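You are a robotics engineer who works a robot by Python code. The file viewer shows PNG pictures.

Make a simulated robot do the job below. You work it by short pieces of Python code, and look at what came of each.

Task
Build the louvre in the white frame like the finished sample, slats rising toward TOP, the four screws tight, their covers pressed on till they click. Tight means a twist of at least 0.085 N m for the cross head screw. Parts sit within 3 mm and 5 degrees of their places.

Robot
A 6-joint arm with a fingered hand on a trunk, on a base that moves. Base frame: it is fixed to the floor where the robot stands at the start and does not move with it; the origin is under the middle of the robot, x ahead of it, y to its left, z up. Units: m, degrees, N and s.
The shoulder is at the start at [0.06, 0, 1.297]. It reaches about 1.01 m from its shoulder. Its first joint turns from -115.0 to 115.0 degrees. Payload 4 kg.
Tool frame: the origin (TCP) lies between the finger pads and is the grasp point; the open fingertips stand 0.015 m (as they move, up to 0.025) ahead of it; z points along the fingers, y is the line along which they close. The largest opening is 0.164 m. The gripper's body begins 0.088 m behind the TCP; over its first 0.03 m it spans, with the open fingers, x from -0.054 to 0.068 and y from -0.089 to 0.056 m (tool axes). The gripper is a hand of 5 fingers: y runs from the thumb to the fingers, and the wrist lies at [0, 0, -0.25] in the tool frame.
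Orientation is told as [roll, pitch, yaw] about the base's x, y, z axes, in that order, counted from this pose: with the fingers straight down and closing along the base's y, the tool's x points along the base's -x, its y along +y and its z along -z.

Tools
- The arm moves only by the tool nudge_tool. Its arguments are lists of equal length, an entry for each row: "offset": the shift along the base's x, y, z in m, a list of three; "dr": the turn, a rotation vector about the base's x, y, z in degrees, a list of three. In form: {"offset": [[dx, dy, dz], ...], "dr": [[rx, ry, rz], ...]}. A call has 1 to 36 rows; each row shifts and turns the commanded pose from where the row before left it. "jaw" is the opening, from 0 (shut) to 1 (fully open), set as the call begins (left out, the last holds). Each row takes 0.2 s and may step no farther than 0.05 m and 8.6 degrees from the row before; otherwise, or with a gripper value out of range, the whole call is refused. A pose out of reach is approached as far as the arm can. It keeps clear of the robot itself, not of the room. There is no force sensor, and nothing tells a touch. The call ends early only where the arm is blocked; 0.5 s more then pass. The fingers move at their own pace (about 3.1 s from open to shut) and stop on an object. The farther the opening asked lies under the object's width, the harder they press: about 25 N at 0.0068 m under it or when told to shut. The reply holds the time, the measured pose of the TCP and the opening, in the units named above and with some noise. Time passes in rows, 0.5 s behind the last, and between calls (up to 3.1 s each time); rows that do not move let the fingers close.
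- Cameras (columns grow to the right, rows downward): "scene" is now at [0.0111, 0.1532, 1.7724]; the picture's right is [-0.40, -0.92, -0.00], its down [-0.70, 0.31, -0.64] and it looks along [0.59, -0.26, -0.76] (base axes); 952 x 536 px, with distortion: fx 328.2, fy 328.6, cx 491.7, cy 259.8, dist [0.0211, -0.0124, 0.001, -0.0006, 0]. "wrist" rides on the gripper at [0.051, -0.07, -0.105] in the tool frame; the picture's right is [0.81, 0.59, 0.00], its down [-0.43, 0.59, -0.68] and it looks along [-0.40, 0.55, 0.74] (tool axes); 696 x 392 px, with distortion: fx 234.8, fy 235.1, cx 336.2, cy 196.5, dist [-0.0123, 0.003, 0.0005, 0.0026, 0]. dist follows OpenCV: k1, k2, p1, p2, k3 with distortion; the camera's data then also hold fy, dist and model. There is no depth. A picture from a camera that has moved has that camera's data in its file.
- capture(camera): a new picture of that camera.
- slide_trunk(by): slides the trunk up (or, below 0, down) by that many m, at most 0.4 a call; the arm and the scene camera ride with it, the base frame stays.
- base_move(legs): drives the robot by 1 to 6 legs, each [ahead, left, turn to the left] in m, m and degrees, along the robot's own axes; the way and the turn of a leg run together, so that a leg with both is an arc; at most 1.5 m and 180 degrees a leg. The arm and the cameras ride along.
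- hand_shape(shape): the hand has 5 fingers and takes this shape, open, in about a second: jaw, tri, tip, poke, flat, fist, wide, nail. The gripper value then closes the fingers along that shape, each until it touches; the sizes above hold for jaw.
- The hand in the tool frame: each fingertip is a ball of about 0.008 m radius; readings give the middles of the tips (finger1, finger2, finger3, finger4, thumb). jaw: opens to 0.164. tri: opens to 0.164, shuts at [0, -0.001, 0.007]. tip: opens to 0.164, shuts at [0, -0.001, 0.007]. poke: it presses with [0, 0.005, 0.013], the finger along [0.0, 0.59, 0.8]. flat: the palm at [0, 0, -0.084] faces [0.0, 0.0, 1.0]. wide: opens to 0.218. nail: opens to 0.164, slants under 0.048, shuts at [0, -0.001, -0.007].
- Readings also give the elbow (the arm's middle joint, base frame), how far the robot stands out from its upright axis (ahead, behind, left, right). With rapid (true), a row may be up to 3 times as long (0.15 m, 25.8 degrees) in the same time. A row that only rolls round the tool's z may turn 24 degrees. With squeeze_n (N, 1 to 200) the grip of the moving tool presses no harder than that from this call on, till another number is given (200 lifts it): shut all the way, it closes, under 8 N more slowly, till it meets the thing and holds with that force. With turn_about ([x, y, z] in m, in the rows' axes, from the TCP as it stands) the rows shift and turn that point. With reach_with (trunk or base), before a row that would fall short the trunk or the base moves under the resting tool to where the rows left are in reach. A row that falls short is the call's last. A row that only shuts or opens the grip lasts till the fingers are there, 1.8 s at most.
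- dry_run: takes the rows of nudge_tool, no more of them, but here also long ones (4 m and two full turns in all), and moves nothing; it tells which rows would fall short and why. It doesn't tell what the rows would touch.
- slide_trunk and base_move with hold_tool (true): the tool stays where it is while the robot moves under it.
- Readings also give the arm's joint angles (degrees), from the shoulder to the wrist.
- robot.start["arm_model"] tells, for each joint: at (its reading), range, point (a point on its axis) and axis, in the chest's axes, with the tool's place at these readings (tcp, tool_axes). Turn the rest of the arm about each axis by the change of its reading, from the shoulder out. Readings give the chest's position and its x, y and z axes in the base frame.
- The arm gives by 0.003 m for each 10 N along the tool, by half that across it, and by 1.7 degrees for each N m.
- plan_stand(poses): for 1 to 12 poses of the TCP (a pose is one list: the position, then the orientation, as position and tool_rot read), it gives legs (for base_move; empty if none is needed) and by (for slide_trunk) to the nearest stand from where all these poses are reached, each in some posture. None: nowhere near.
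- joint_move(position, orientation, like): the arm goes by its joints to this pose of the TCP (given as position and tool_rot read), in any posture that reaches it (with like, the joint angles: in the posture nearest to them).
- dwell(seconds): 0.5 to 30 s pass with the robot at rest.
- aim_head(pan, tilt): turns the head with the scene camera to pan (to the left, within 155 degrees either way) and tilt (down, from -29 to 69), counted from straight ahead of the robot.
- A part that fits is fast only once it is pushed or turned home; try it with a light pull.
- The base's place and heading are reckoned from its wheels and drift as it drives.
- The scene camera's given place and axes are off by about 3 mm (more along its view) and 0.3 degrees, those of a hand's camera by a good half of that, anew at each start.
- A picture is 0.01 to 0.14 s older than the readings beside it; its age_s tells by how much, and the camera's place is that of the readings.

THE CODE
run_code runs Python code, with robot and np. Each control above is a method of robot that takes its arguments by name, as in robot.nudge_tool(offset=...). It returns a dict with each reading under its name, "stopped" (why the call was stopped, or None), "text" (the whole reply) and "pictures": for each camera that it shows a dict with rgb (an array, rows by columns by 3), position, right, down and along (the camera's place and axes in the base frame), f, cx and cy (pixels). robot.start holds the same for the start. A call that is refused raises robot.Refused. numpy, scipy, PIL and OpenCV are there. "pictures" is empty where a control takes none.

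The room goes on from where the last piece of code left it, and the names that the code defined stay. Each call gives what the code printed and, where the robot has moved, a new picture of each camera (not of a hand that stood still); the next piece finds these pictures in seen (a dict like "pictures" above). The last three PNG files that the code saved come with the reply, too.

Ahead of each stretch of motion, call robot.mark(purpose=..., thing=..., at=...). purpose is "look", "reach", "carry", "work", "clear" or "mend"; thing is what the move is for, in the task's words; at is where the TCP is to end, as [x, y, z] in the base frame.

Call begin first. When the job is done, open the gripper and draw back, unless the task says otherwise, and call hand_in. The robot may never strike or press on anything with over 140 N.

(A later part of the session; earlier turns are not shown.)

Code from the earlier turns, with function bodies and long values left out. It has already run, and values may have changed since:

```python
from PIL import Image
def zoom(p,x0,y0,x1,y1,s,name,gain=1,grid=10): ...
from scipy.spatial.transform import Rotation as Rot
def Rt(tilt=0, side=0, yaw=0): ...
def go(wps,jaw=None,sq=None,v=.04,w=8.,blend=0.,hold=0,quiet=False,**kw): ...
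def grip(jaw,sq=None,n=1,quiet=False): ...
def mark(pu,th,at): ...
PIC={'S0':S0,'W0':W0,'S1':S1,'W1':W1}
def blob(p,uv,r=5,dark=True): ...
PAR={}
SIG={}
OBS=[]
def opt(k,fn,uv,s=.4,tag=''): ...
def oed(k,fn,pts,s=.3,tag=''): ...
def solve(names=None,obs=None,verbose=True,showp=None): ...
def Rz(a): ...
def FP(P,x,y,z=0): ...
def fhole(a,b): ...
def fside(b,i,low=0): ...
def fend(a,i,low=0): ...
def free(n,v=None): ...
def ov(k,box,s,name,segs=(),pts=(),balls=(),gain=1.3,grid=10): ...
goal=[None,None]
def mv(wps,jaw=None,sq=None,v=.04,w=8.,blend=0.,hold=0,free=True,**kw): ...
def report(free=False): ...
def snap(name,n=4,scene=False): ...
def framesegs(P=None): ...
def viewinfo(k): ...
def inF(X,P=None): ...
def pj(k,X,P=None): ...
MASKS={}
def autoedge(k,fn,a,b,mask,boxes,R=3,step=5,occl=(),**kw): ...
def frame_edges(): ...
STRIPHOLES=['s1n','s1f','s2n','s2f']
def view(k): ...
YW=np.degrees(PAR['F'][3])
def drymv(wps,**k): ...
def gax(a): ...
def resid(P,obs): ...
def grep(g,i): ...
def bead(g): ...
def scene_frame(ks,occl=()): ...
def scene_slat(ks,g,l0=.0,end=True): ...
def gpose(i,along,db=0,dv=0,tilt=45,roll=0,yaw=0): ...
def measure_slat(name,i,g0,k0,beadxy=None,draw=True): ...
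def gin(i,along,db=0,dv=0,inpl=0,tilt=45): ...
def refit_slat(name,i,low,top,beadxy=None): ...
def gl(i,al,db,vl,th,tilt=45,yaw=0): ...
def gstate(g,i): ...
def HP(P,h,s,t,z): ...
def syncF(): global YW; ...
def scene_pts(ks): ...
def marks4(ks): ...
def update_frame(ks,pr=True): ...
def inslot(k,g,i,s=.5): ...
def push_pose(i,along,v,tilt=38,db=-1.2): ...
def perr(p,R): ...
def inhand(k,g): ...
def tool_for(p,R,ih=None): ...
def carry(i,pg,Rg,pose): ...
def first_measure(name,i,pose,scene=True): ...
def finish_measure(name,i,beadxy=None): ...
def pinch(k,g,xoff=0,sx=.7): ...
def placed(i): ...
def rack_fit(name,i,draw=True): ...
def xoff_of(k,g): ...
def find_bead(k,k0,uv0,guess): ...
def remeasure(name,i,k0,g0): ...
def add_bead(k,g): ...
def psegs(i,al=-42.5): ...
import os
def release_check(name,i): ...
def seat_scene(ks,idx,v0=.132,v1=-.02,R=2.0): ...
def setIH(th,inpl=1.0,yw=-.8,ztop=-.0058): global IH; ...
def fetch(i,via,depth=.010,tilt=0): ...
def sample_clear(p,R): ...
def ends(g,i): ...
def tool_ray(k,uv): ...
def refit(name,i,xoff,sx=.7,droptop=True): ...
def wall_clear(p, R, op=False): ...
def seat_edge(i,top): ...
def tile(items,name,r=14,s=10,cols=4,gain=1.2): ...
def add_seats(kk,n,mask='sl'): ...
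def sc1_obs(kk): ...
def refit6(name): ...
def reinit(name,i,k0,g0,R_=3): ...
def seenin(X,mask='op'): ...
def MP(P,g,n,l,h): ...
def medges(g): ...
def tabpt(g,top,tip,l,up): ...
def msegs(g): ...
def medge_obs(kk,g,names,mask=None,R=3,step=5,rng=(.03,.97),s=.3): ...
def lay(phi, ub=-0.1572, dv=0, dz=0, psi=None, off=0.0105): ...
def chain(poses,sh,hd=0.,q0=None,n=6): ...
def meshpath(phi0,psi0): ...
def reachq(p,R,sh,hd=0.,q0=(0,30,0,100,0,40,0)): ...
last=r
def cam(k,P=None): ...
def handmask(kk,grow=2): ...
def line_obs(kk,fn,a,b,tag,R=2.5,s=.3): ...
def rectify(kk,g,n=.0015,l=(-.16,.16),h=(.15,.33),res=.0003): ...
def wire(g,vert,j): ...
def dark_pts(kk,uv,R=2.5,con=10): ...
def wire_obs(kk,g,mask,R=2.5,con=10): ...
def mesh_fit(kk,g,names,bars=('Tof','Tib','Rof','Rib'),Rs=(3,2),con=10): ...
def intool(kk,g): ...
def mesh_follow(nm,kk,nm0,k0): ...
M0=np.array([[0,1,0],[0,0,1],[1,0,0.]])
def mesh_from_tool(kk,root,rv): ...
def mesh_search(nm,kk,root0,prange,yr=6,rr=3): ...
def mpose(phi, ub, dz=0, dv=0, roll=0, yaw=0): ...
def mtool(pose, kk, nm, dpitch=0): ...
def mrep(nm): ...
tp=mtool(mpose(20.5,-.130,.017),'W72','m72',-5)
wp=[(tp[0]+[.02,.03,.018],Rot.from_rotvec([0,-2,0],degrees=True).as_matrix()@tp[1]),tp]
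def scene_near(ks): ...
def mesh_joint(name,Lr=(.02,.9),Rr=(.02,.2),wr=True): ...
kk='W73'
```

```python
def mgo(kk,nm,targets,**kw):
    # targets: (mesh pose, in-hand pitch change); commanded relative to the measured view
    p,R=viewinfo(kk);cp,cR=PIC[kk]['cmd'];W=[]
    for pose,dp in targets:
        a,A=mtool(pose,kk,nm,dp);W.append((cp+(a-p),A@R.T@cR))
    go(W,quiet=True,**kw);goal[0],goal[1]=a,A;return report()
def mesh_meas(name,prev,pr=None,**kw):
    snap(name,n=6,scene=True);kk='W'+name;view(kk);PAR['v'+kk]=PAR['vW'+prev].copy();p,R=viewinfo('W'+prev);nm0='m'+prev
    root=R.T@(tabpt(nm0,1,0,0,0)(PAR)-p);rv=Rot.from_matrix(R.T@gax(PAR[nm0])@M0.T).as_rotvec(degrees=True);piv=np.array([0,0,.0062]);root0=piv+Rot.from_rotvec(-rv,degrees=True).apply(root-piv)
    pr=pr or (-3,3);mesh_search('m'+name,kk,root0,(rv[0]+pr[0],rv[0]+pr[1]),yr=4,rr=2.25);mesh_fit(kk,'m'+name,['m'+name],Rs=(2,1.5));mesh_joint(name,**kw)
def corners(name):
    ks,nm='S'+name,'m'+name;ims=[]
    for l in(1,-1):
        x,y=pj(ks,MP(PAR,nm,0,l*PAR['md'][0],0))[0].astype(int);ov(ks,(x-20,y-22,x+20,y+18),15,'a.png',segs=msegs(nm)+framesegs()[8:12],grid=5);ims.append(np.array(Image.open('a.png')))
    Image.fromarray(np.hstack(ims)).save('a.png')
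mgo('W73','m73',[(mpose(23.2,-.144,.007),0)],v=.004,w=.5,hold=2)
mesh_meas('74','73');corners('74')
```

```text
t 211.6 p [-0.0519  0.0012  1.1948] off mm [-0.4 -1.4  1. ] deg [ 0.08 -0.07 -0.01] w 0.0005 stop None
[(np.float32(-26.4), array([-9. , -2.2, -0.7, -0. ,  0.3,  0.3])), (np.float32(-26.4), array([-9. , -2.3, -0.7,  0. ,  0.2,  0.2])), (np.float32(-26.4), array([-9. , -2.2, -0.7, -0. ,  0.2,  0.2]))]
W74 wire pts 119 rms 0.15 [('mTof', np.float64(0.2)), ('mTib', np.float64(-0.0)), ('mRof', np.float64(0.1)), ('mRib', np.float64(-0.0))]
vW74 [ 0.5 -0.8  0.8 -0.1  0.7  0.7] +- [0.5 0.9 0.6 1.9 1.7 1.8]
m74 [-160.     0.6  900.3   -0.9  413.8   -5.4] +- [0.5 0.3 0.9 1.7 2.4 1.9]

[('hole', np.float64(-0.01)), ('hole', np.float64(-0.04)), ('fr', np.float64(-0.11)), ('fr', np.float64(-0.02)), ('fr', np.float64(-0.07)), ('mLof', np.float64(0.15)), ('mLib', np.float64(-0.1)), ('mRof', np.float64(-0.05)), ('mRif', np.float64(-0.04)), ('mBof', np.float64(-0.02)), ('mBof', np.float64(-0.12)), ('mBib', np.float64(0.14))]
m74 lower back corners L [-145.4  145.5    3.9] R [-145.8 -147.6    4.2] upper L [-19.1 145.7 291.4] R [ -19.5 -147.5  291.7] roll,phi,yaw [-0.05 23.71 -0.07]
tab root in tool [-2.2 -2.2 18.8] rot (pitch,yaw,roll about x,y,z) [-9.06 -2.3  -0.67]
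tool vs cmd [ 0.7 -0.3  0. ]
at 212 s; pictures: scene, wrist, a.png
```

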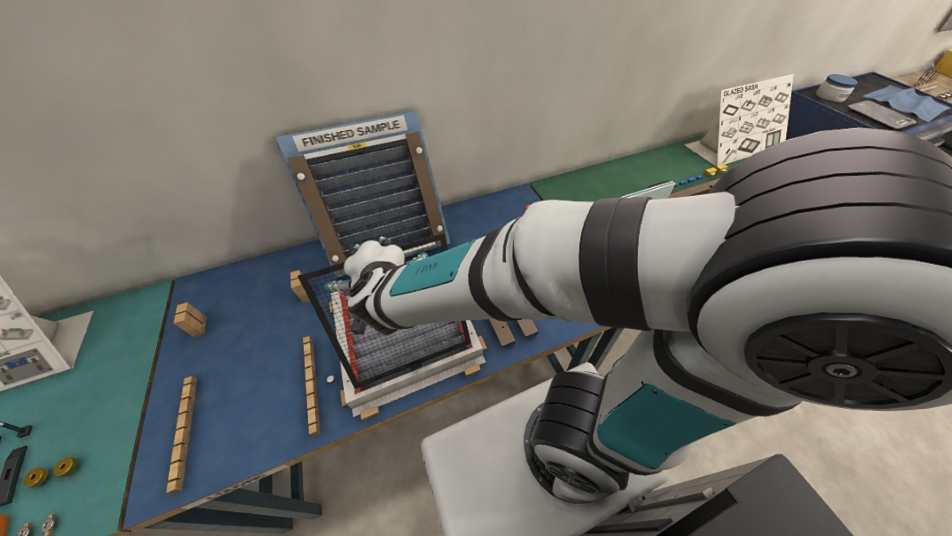

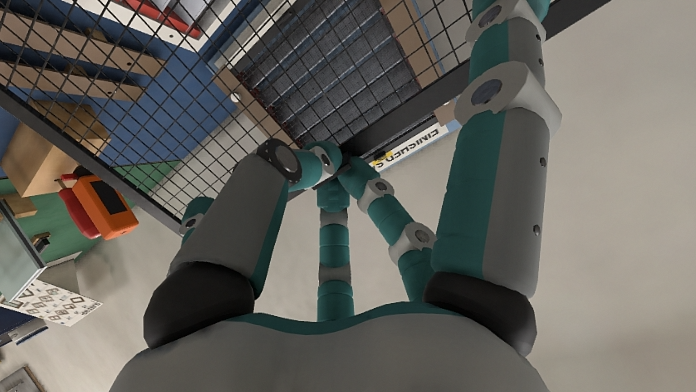

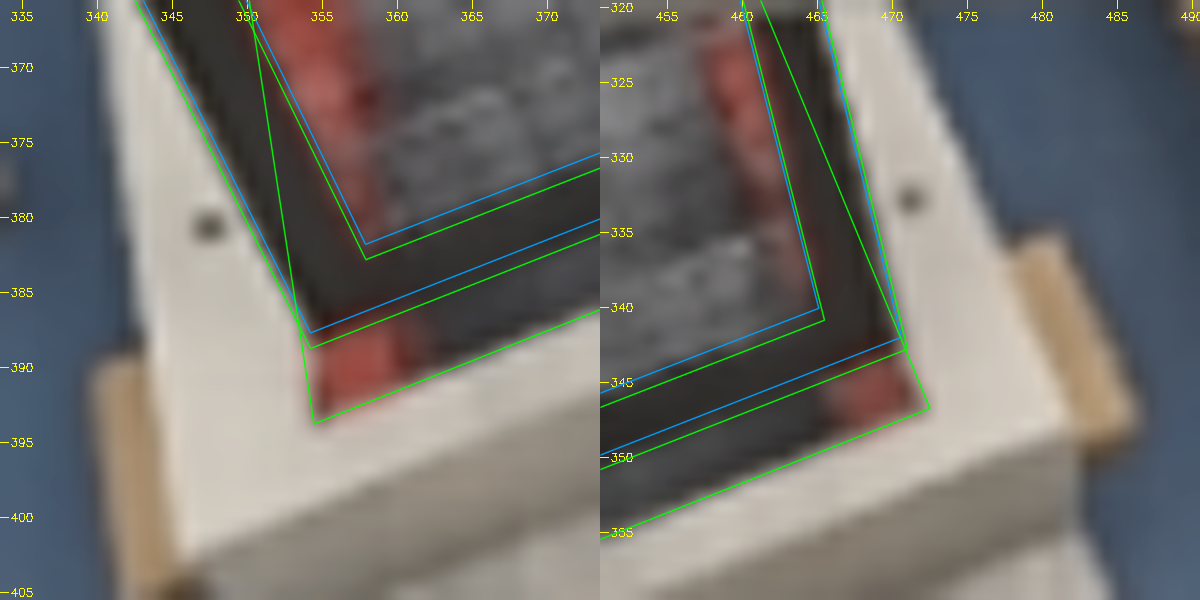

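```python
mgo('W74','m74',[(mpose(23.7,-.1455,.0075,.0002),0),(mpose(23.7,-.1455,.003,.0002),0),(mpose(24,-.1465,0.,.0001),0)],v=[.001,.002,.002],w=.5,hold=1)
mesh_meas('75','74');corners('75')
```

```text
t 213.7 p [-0.0509  0.0027  1.1859] off mm [-0.8  0.   0.8] deg [ 0.07  0.16 -0.12] w 0.0005 stop None
[(np.float32(-27.4), array([-8.2, -2. , -0.9,  0.1,  0.2,  0.2])), (np.float32(-27.4), array([-8.2, -2. , -0.9,  0.1,  0.2,  0.2])), (np.float32(-27.4), array([-8.3, -2. , -0.9,  0.1,  0.1,  0. ]))]
W75 wire pts 114 rms 0.19 [('mTof', np.float64(0.1)), ('mTib', np.float64(-0.0)), ('mRof', np.float64(0.1)), ('mRib', np.float64(-0.0))]
vW75 [-1.3 -1.2 -0.7  0.3 -1.6 -0. ] +- [0.5 0.9 0.6 1.9 1.7 1.8]
m75 [-167.4    1.2  892.7   -0.1  436.5   -1.6] +- [0.5 0.3 0.9 1.7 2.4 1.9]
S75 mBib -0.7/0.1
[('hole', np.float64(-0.07)), ('hole', np.float64(-0.04)), ('fr', np.float64(-0.12)), ('fr', np.float64(-0.02)), ('fr', np.float64(0.02)), ('mLof', np.float64(0.2)), ('mLib', np.float64(-0.06)), ('mRof', np.float64(-0.11)), ('mRif', np.float64(-0.03)), ('mBof', np.float64(0.24)), ('mBof', np.float64(0.4)), ('mBib', np.float64(-0.74))]
m75 lower back corners L [-153.4  146.1   -3.7] R [-152.6 -147.1   -3.7] upper L [-20.6 146.4 280.8] R [ -19.9 -146.7  280.9] roll,phi,yaw [-0.01 25.01  0.14]
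tab root in tool [-2.1 -2.2 18.8] rot (pitch,yaw,roll about x,y,z) [-8.27 -2.07 -0.9 ]
tool vs cmd [-0.9 -0.6 -1.1]
at 214 s; pictures: scene, wrist, a.png
```

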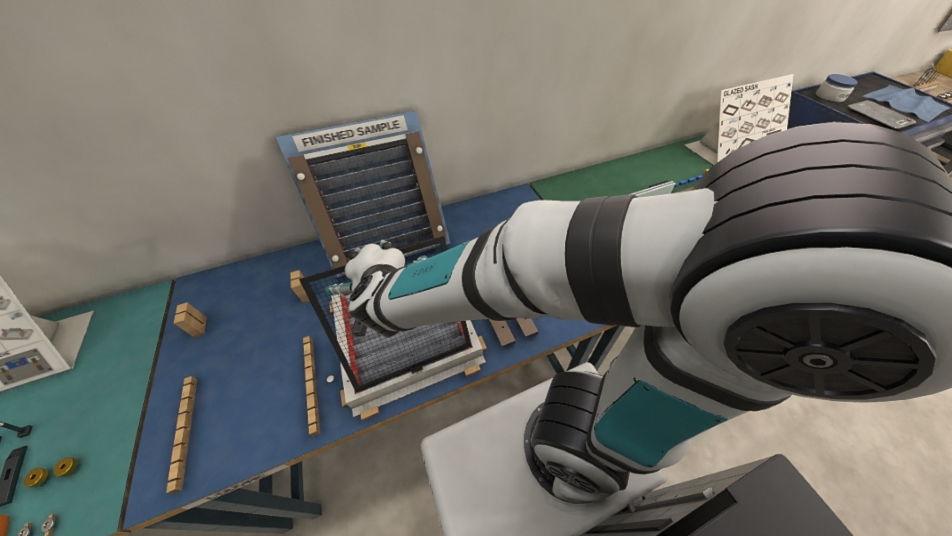

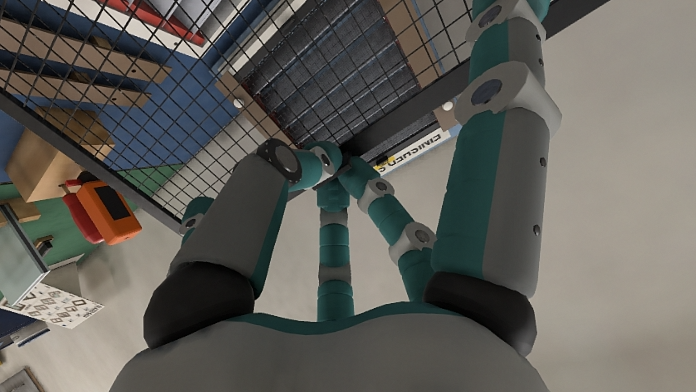

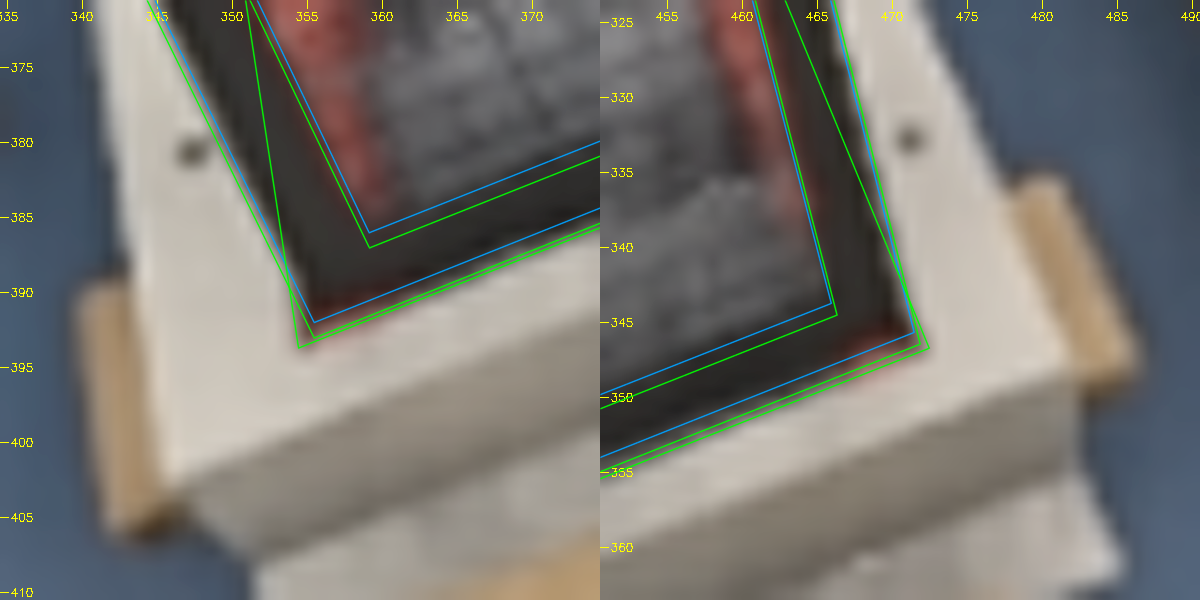

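```python
mark('work','mesh screen',lay(90)[0])
ph=np.array([26,29,33,38,44,50,56,62,68,74,80.])
tg=[(mpose(f,np.interp(f,[25,50,80],[-.1525,-.1525,-.1545]),np.interp(f,[25,45,80],[.0012,.0008,0]),.0002),np.interp(f,[25,55,80],[0,5,5.5])) for f in ph]
print(mtool(tg[-1][0],'W75','m75',tg[-1][1])[0],sample_clear(*mtool(mpose(90,-.157),'W75','m75',5.5)))
mgo('W75','m75',tg,v=.02,w=3.6,hold=2)
snap('76',n=6,scene=True);view('W76');print(last['fingertips'])
mesh_search('m76','W76',np.array([-.0018,-.0025,.0186]),(-7,1),yr=4,rr=2.25)
mesh_fit('W76','m76',['m76'],Rs=(2,1.5));intool('W76','m76');mrep('m76')
ov('W76',(0,0,696,300),2,'a.png',segs=msegs('m76')+framesegs(),grid=20)
ov('S76',(310,230,500,420),6,'b.png',segs=msegs('m76'),grid=10)
```

```text
[0.138  0.002  0.9661] [ 30.  36.  56.  85. 115.]
t 218.8 p [0.1397 0.0011 0.9658] off mm [ 1.7 -0.9 -0.3] deg [ 0.23 -0.12 -0.1 ] w 0.0003 stop None
[[0.094, -0.0298, 0.003], [0.0059, 0.0045, 0.0072], [-0.0057, 0.0032, 0.0054], [-0.0885, -0.0297, 0.0055], [0.0001, -0.0093, 0.0069]]
[(np.float32(-21.5), array([-2.3, -2.2, -1.1,  0.2, -1. ,  0.2])), (np.float32(-21.5), array([-2.3, -2.2, -1.1,  0.2, -1. ,  0.3])), (np.float32(-21.5), array([-2.4, -2.2, -1.1,  0.2, -1. ,  0.2]))]
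W76 wire pts 69 rms 0.23 [('mTof', np.float64(-0.0)), ('mTib', np.float64(-0.0)), ('mRof', np.float64(0.2)), ('mRib', np.float64(-0.0))]
tab root in tool [-2.1 -2.9 18.9] rot (pitch,yaw,roll about x,y,z) [-2.3  -2.31 -1.09]
m76 lower back corners L [-152.5  146.1   -3.5] R [-152.7 -147.1   -3.2] upper L [157.1 145.9  49.2] R [ 156.9 -147.2   49.5] roll,phi,yaw [-0.07 80.34 -0.04]
at 219 s; pictures: scene, wrist, a.png, b.png
```

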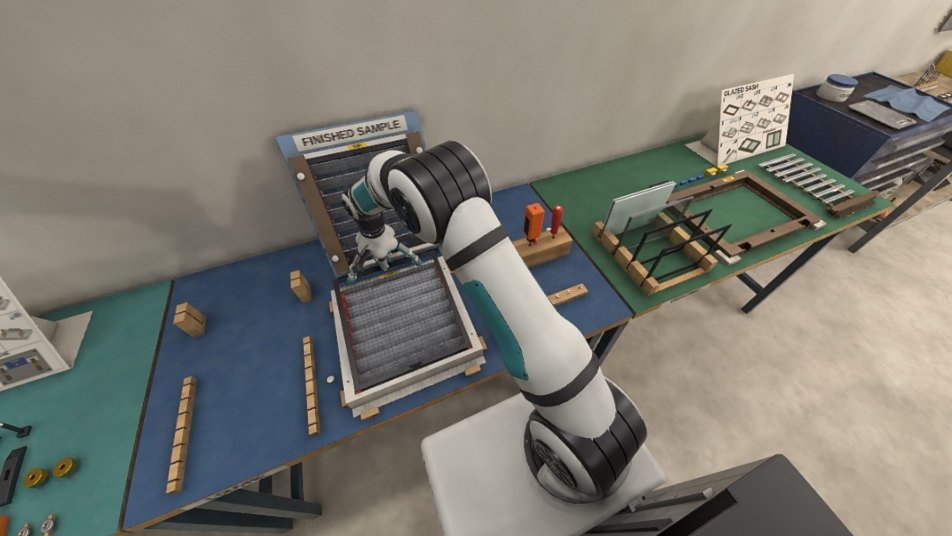

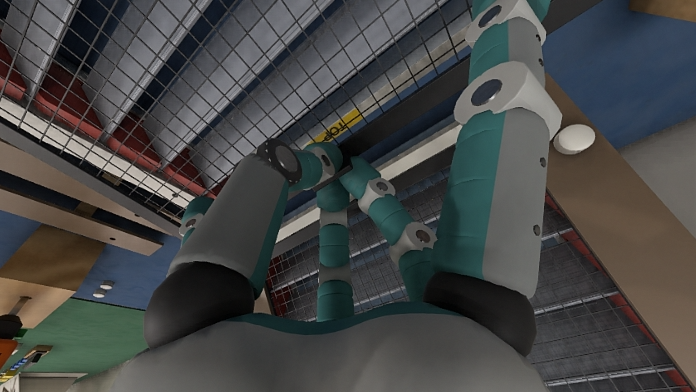

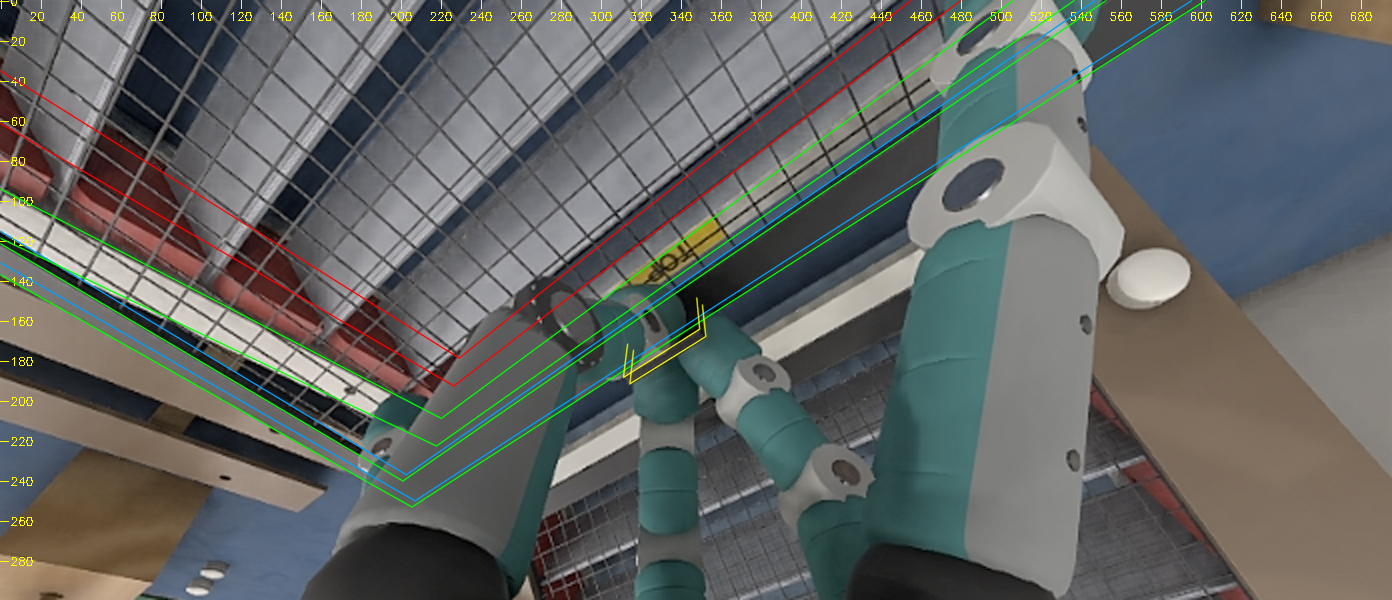

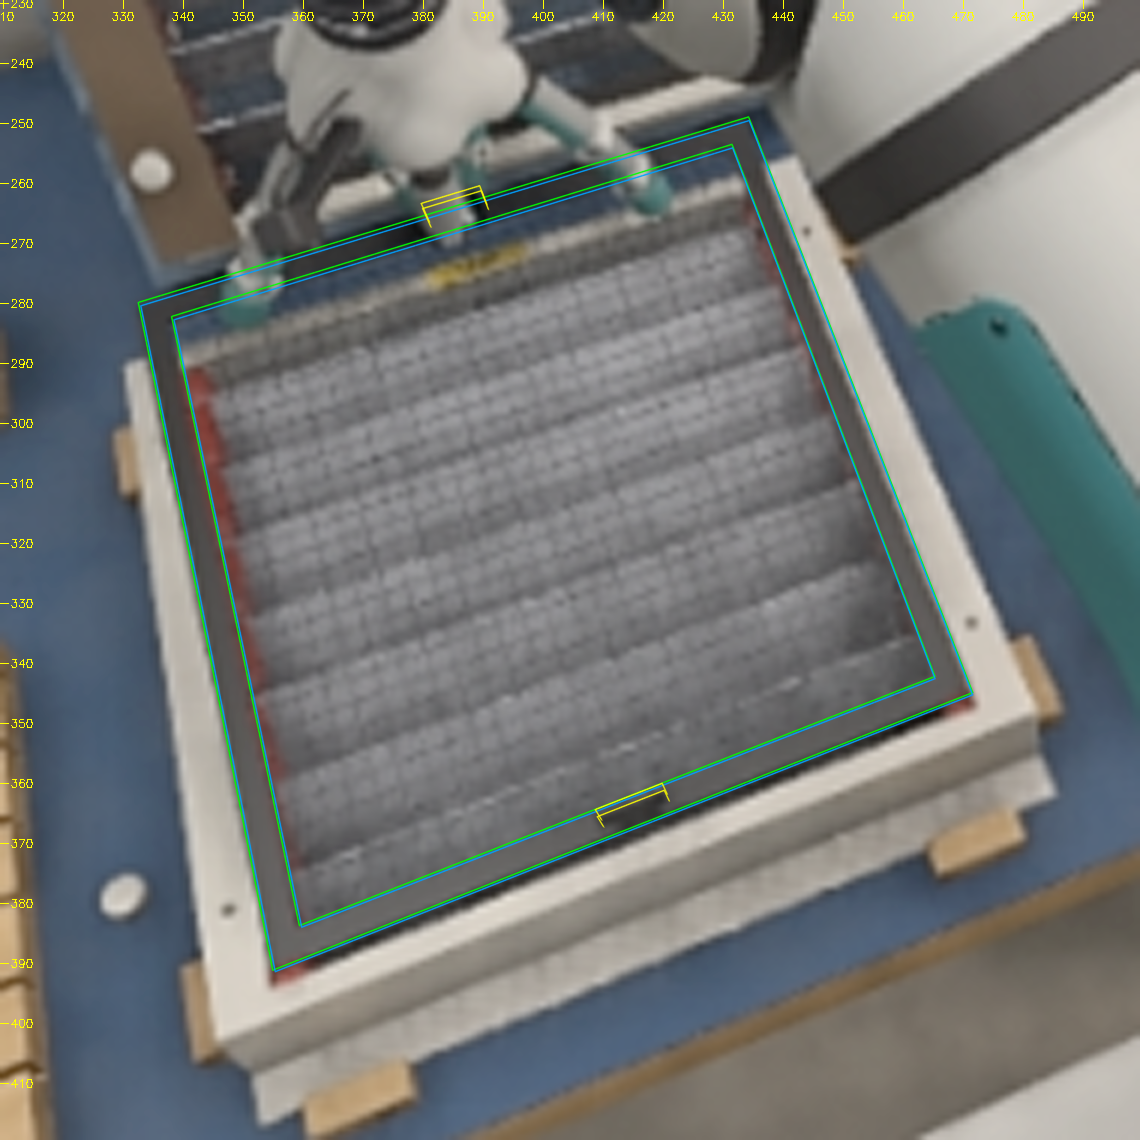

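```python
def scene_all(ks,edges=True):
    view(ks);SIG['v'+ks]=(np.zeros(6),np.r_[[.001]*3,np.radians([.08]*3)]);OBS[:]=[o for o in OBS if not(o[1]==ks and o[5][0]!='m')];d=PAR['Fd']
    for ab in((-1,1),(-1,-1),(1,-1),(1,1)):
        uv=pj(ks,fhole(*ab)(PAR))[0];b=np.array(blob(PIC[ks],uv,2))
        if np.linalg.norm(b-uv)<.9: opt(ks,fhole(*ab),b,.15,'hole')
    for fn,a,b in[(fside(1,1),FP(PAR,-.165,d[1]),FP(PAR,.1,d[1])),(fside(-1,1),FP(PAR,-.165,-d[1]),FP(PAR,.1,-d[1])),(fend(-1,2),FP(PAR,-d[2],-.13),FP(PAR,-d[2],.13))]:
        q=autoedge(ks,fn,a,b,None,[],1.5,step=3)
        if len(q)>3: oed(ks,fn,q,.2,'fr')
    solve(['v'+ks],[o for o in OBS if o[1]==ks and o[5][0]!='m'],verbose=False)
def mesh_joint2(name,wedges=(('so-1',),('si-1',),('ei1',))):
    kk,ks,nm='W'+name,'S'+name,'m'+name;scene_all(ks)
    E={e[3]:e for e in frame_edges()}
    for it in range(2):
        OBS[:]=[o for o in OBS if not(o[1]==ks and o[5][0]=='m') and not(o[1]==kk and o[5][0]=='@')]
        medge_obs(ks,nm,[('Lof',(.02,.85)),('Rof',(.02,.85))],R=1.5,step=2.5,s=.25)
        for (t,) in wedges:
            q=autoedge(kk,E[t][0],E[t][1],E[t][2],MASKS['mesh'],[],2.5)
            if len(q)>4: oed(kk,E[t][0],q,.4,'@'+t)
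        for n_ in STRIPHOLES:
            uv=pj(kk,PAR[n_])[0]
            if 6<uv[0]<690 and 6<uv[1]<385 and not MASKS['mesh'][int(uv[1]),int(uv[0])] and ((PAR[n_]-cam(kk)[0])@cam(kk)[1])[2]>.05:
                b=np.array(blob(PIC[kk],uv,4))
                if np.linalg.norm(b-uv)<2.5: opt(kk,free(n_),b,.4,'@'+n_)
        obs=[o for o in OBS if o[1] in(kk,ks)];solve(['v'+kk,'v'+ks,nm],obs,verbose=it==1,showp=[nm,'v'+kk])
    print([(o[5],round(r.mean(),2)) for r,o in zip(resid(PAR,obs),obs) if o[5]!='mwire']);mrep(nm);intool(kk,nm)
    p,R=viewinfo(kk);print('tool vs cmd',np.round((p-PIC[kk]['cmd'][0])*1e3,1))
mesh_joint2('76')
mgo('W76','m76',[(mpose(84.5,-.1555,0,.0001),0),(mpose(88,-.1568,0,.0001),0)],v=[.012,.007],w=2,hold=2)
snap('77',n=6,scene=True);view('W77');PAR['vW77']=PAR['vW76'].copy()
mesh_search('m77','W77',np.array([-.0018,-.0025,.0186]),(-5,0),yr=3,rr=1.5)
mesh_fit('W77','m77',['m77'],Rs=(2,1.5));mesh_joint2('77',(('so-1',),))
ov('W77',(0,0,696,300),2,'a.png',segs=msegs('m77')+framesegs()[0:4]+framesegs()[8:12],grid=20)
zoom(PIC['S77'],310,230,500,420,6,'b.png',gain=1.3)
```

```text
vW76 [1.8 0.5 1.1 0.1 1.  1.1] +- [0.4 0.3 0.5 1.6 1.6 1.2]
m76 [-162.3    2.1  894.4    0.1 1401.3   -4.6] +- [0.3 0.3 0.7 1.8 2.8 1.3]
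W76 @s1f [ 0.6 -0.4]
[('mTof', np.float64(-0.03)), ('mTib', np.float64(-0.02)), ('mRof', np.float64(0.2)), ('mRib', np.float64(-0.01)), ('fr', np.float64(-0.02)), ('fr', np.float64(0.01)), ('fr', np.float64(-0.03)), ('mLof', np.float64(-0.01)), ('mRof', np.float64(0.05)), ('@so-1', np.float64(-0.05)), ('@si-1', np.float64(0.04)), ('@ei1', np.float64(-0.09)), ('@s1f', np.float64(0.1)), ('@s2f', np.float64(-0.26))]
m76 lower back corners L [-150.3  147.1   -3.8] R [-150.5 -146.1   -3.9] upper L [159.2 146.9  49.1] R [ 159.  -146.3   49.1] roll,phi,yaw [ 0.01 80.29 -0.03]
tab root in tool [-2.1 -2.9 18.9] rot (pitch,yaw,roll about x,y,z) [-2.31 -2.31 -1.1 ]
tool vs cmd [ 2.9 -0.6 -1.6]
t 220.9 p [0.1401 0.001  0.9238] off mm [-2.6 -0.9  0.5] deg [-0.38  0.01  0.01] w 0.0003 stop None
[(np.float32(-15.9), array([-2.3, -2.1, -1. ,  0.3, -1. ,  0.5])), (np.float32(-15.5), array([-1.6, -1.9, -0.8,  0.1, -0.9,  1.1])), (np.float32(-15.2), array([-1.3, -1.9, -0.8,  0.1, -0.7,  1.6]))]
W77 wire pts 71 rms 0.42 [('mTof', np.float64(-0.2)), ('mTib', np.float64(-0.1)), ('mRof', np.float64(0.2)), ('mRib', np.float64(0.0))]
vW77 [ 1.7  0.6  0.9  0.3  1.7 -0.4] +- [0.4 0.5 0.6 1.6 1.7 1.8]
m77 [-168.9    1.9  894.3   -0.3 1537.3   -4.2] +- [0.5 0.4 0.7 1.8 2.7 1.7]
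W77 mwire -0.6/0.3 | W77 mwire -1.3/0.1
[('mTof', np.float64(-0.19)), ('mTib', np.float64(-0.11)), ('mRof', np.float64(0.24)), ('mRib', np.float64(0.06)), ('hole', np.float64(-0.08)), ('fr', np.float64(-0.05)), ('fr', np.float64(-0.07)), ('fr', np.float64(-0.01)), ('mLof', np.float64(-0.15)), ('mRof', np.float64(0.21)), ('@so-1', np.float64(0.06)), ('@s1f', np.float64(0.14)), ('@s2f', np.float64(0.01))]
m77 lower back corners L [-157.5  146.7   -4.1] R [-157.5 -146.4   -4. ] upper L [156.3 146.7   6.5] R [ 156.3 -146.5    6.5] roll,phi,yaw [-0.02 88.08 -0.  ]
tab root in tool [-2.  -3.  18.9] rot (pitch,yaw,roll about x,y,z) [-2.22 -2.   -0.99]
tool vs cmd [ 2.2 -0.5 -1.4]
at 221 s; pictures: scene, wrist, a.png, b.png
```

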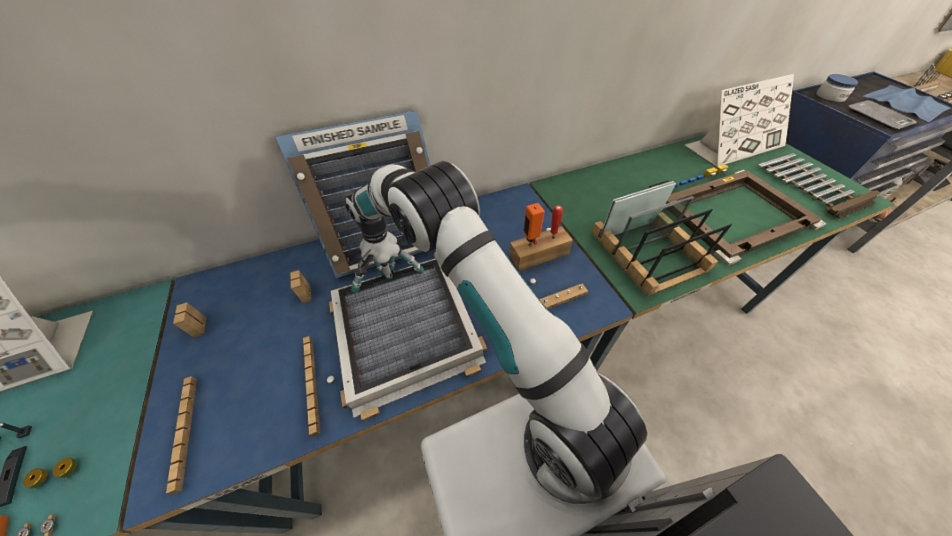

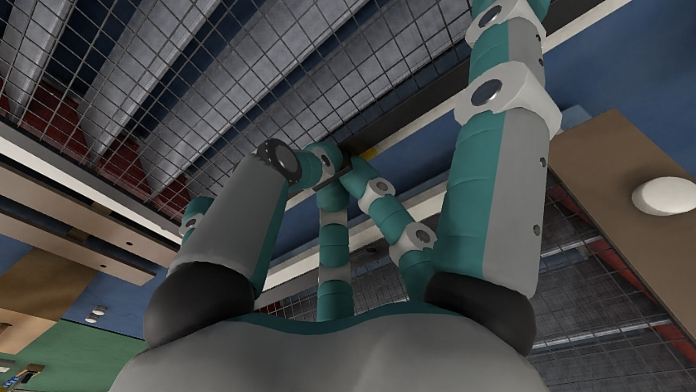

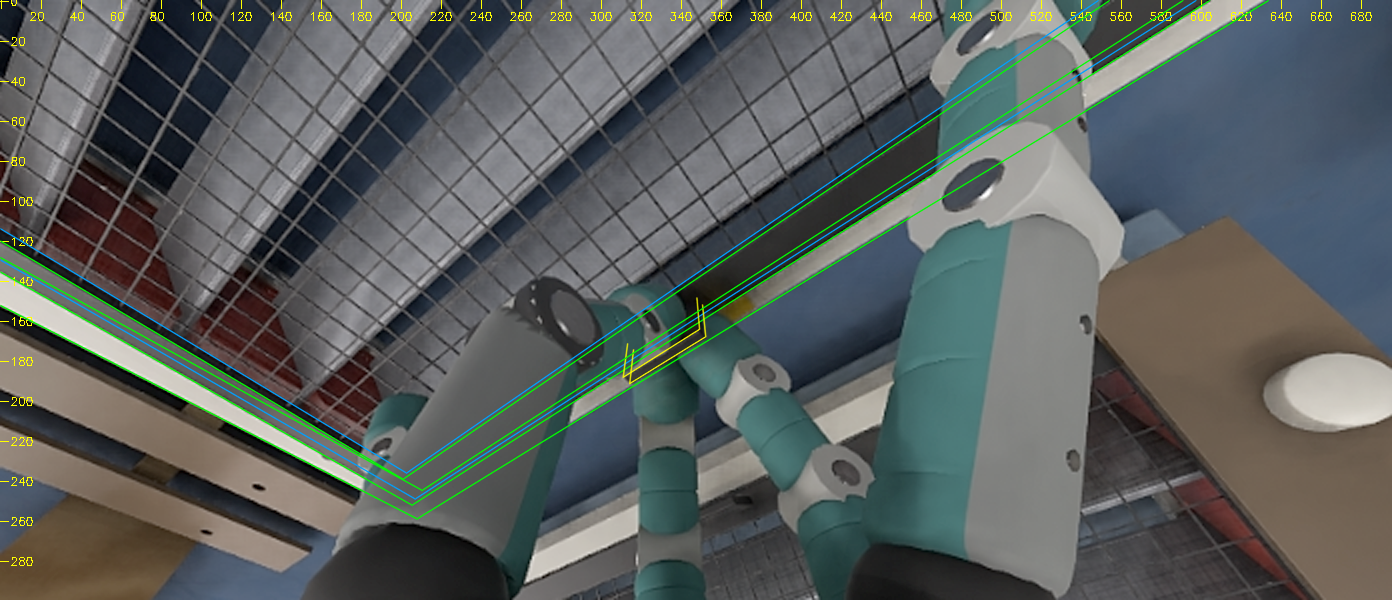

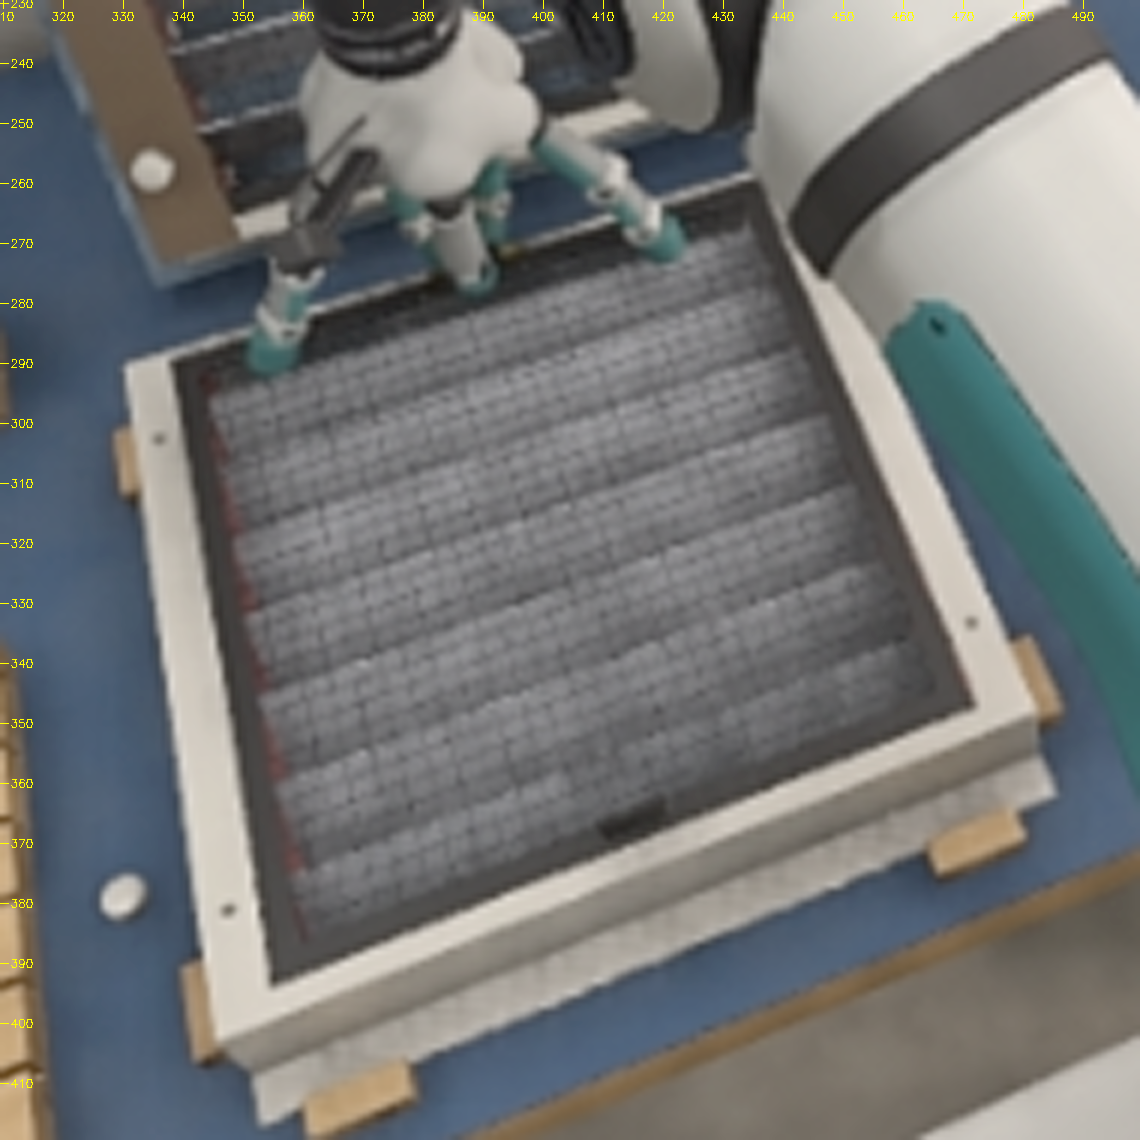

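```python
mgo('W77','m77',[(mpose(89.85,-.1574,0.0006,0),0)],v=.003,w=1,hold=1)
snap('78',n=6,scene=True);view('W78');PAR['vW78']=PAR['vW77'].copy()
mesh_follow('m78','W78','m77','W77');mesh_fit('W78','m78',['m78'],Rs=(2,1.5));mesh_joint2('78',(('so-1',),('eo1',)))
zoom(PIC['W78'],0,0,696,300,2,'a.png',gain=1.6,grid=20)
```

```text
t 222.6 p [0.1406 0.0027 0.9142] off mm [-2.4  0.9  0.3] deg [ 0.1   0.02 -0.01] w 0.0003 stop None
no W78 Tib
no W78 Tof
W78 wire pts 76 rms 0.14 [('mTib', np.float64(-0.0)), ('mRof', np.float64(0.9)), ('mRib', np.float64(-0.4))]
vW78 [0.5 1.7 1.1 0.3 0.8 1.7] +- [0.4 0.3 0.5 1.6 1.6 0.9]
m78 [-169.1    2.6  894.9   -1.2 1568.3   -6.3] +- [0.3 0.3 0.7 1.8 2.9 1.2]
W78 mRof 1.0/0.2
[('mTib', np.float64(-0.02)), ('mRof', np.float64(0.98)), ('mRib', np.float64(-0.39)), ('hole', np.float64(-0.12)), ('fr', np.float64(-0.1)), ('fr', np.float64(-0.09)), ('fr', np.float64(-0.01)), ('mLof', np.float64(-0.17)), ('mRof', np.float64(0.38)), ('@so-1', np.float64(0.14)), ('@eo1', np.float64(-0.13)), ('@s1f', np.float64(-0.03)), ('@s2f', np.float64(-0.14))]
m78 lower back corners L [-157.5  147.5   -3.7] R [-158.1 -145.7   -3.3] upper L [156.5 146.8  -2.9] R [ 155.9 -146.4   -2.5] roll,phi,yaw [-0.07 89.86 -0.12]
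tab root in tool [-2.1 -2.9 18.9] rot (pitch,yaw,roll about x,y,z) [-2.19 -2.26 -0.92]
tool vs cmd [ 1.8 -0.3 -0.8]
at 223 s; pictures: scene, wrist, a.png
```

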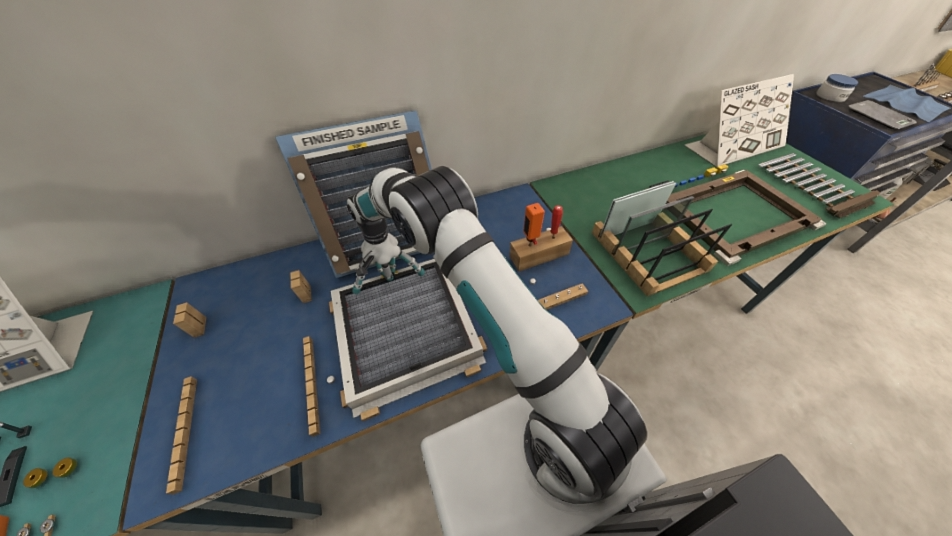

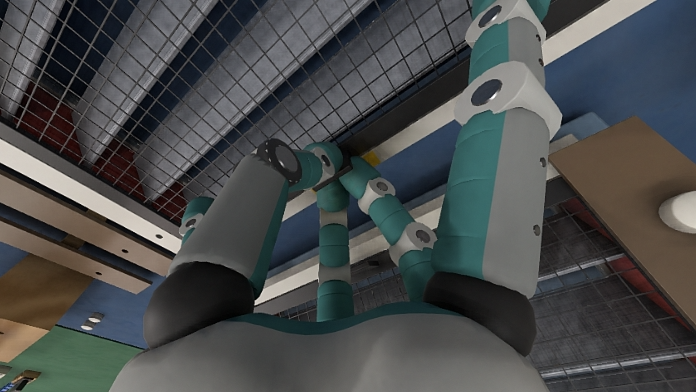

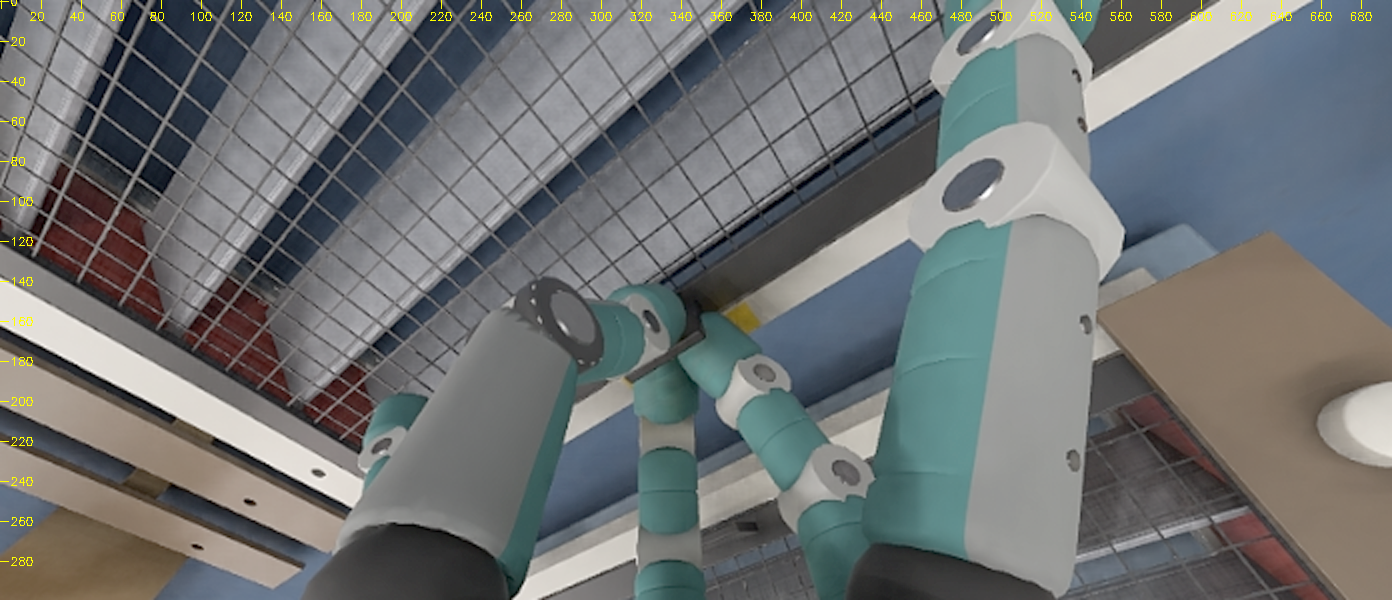

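```python
mark('clear','mesh screen',goal[0]+[0,0,.03])
grip(.13)
snap('79',n=6,scene=True);view('W79');PAR['vW79']=PAR['vW78'].copy()
zoom(PIC['W79'],0,0,696,300,2,'a.png',gain=1.6,grid=20)
zoom(PIC['S68'],450,235,560,360,9,'b.png',gain=1.3)
zoom(PIC['W67'],0,0,400,230,3.4,'c.png',gain=1.4,grid=20)
```

```text
t 224.1 p [0.1401 0.0014 0.9136] err mm [-0.7 -0.9 -1.6] deg [0.15 0.02 0.17] w 0.0235
at 224 s; pictures: scene, wrist, a.png, b.png, c.png
```

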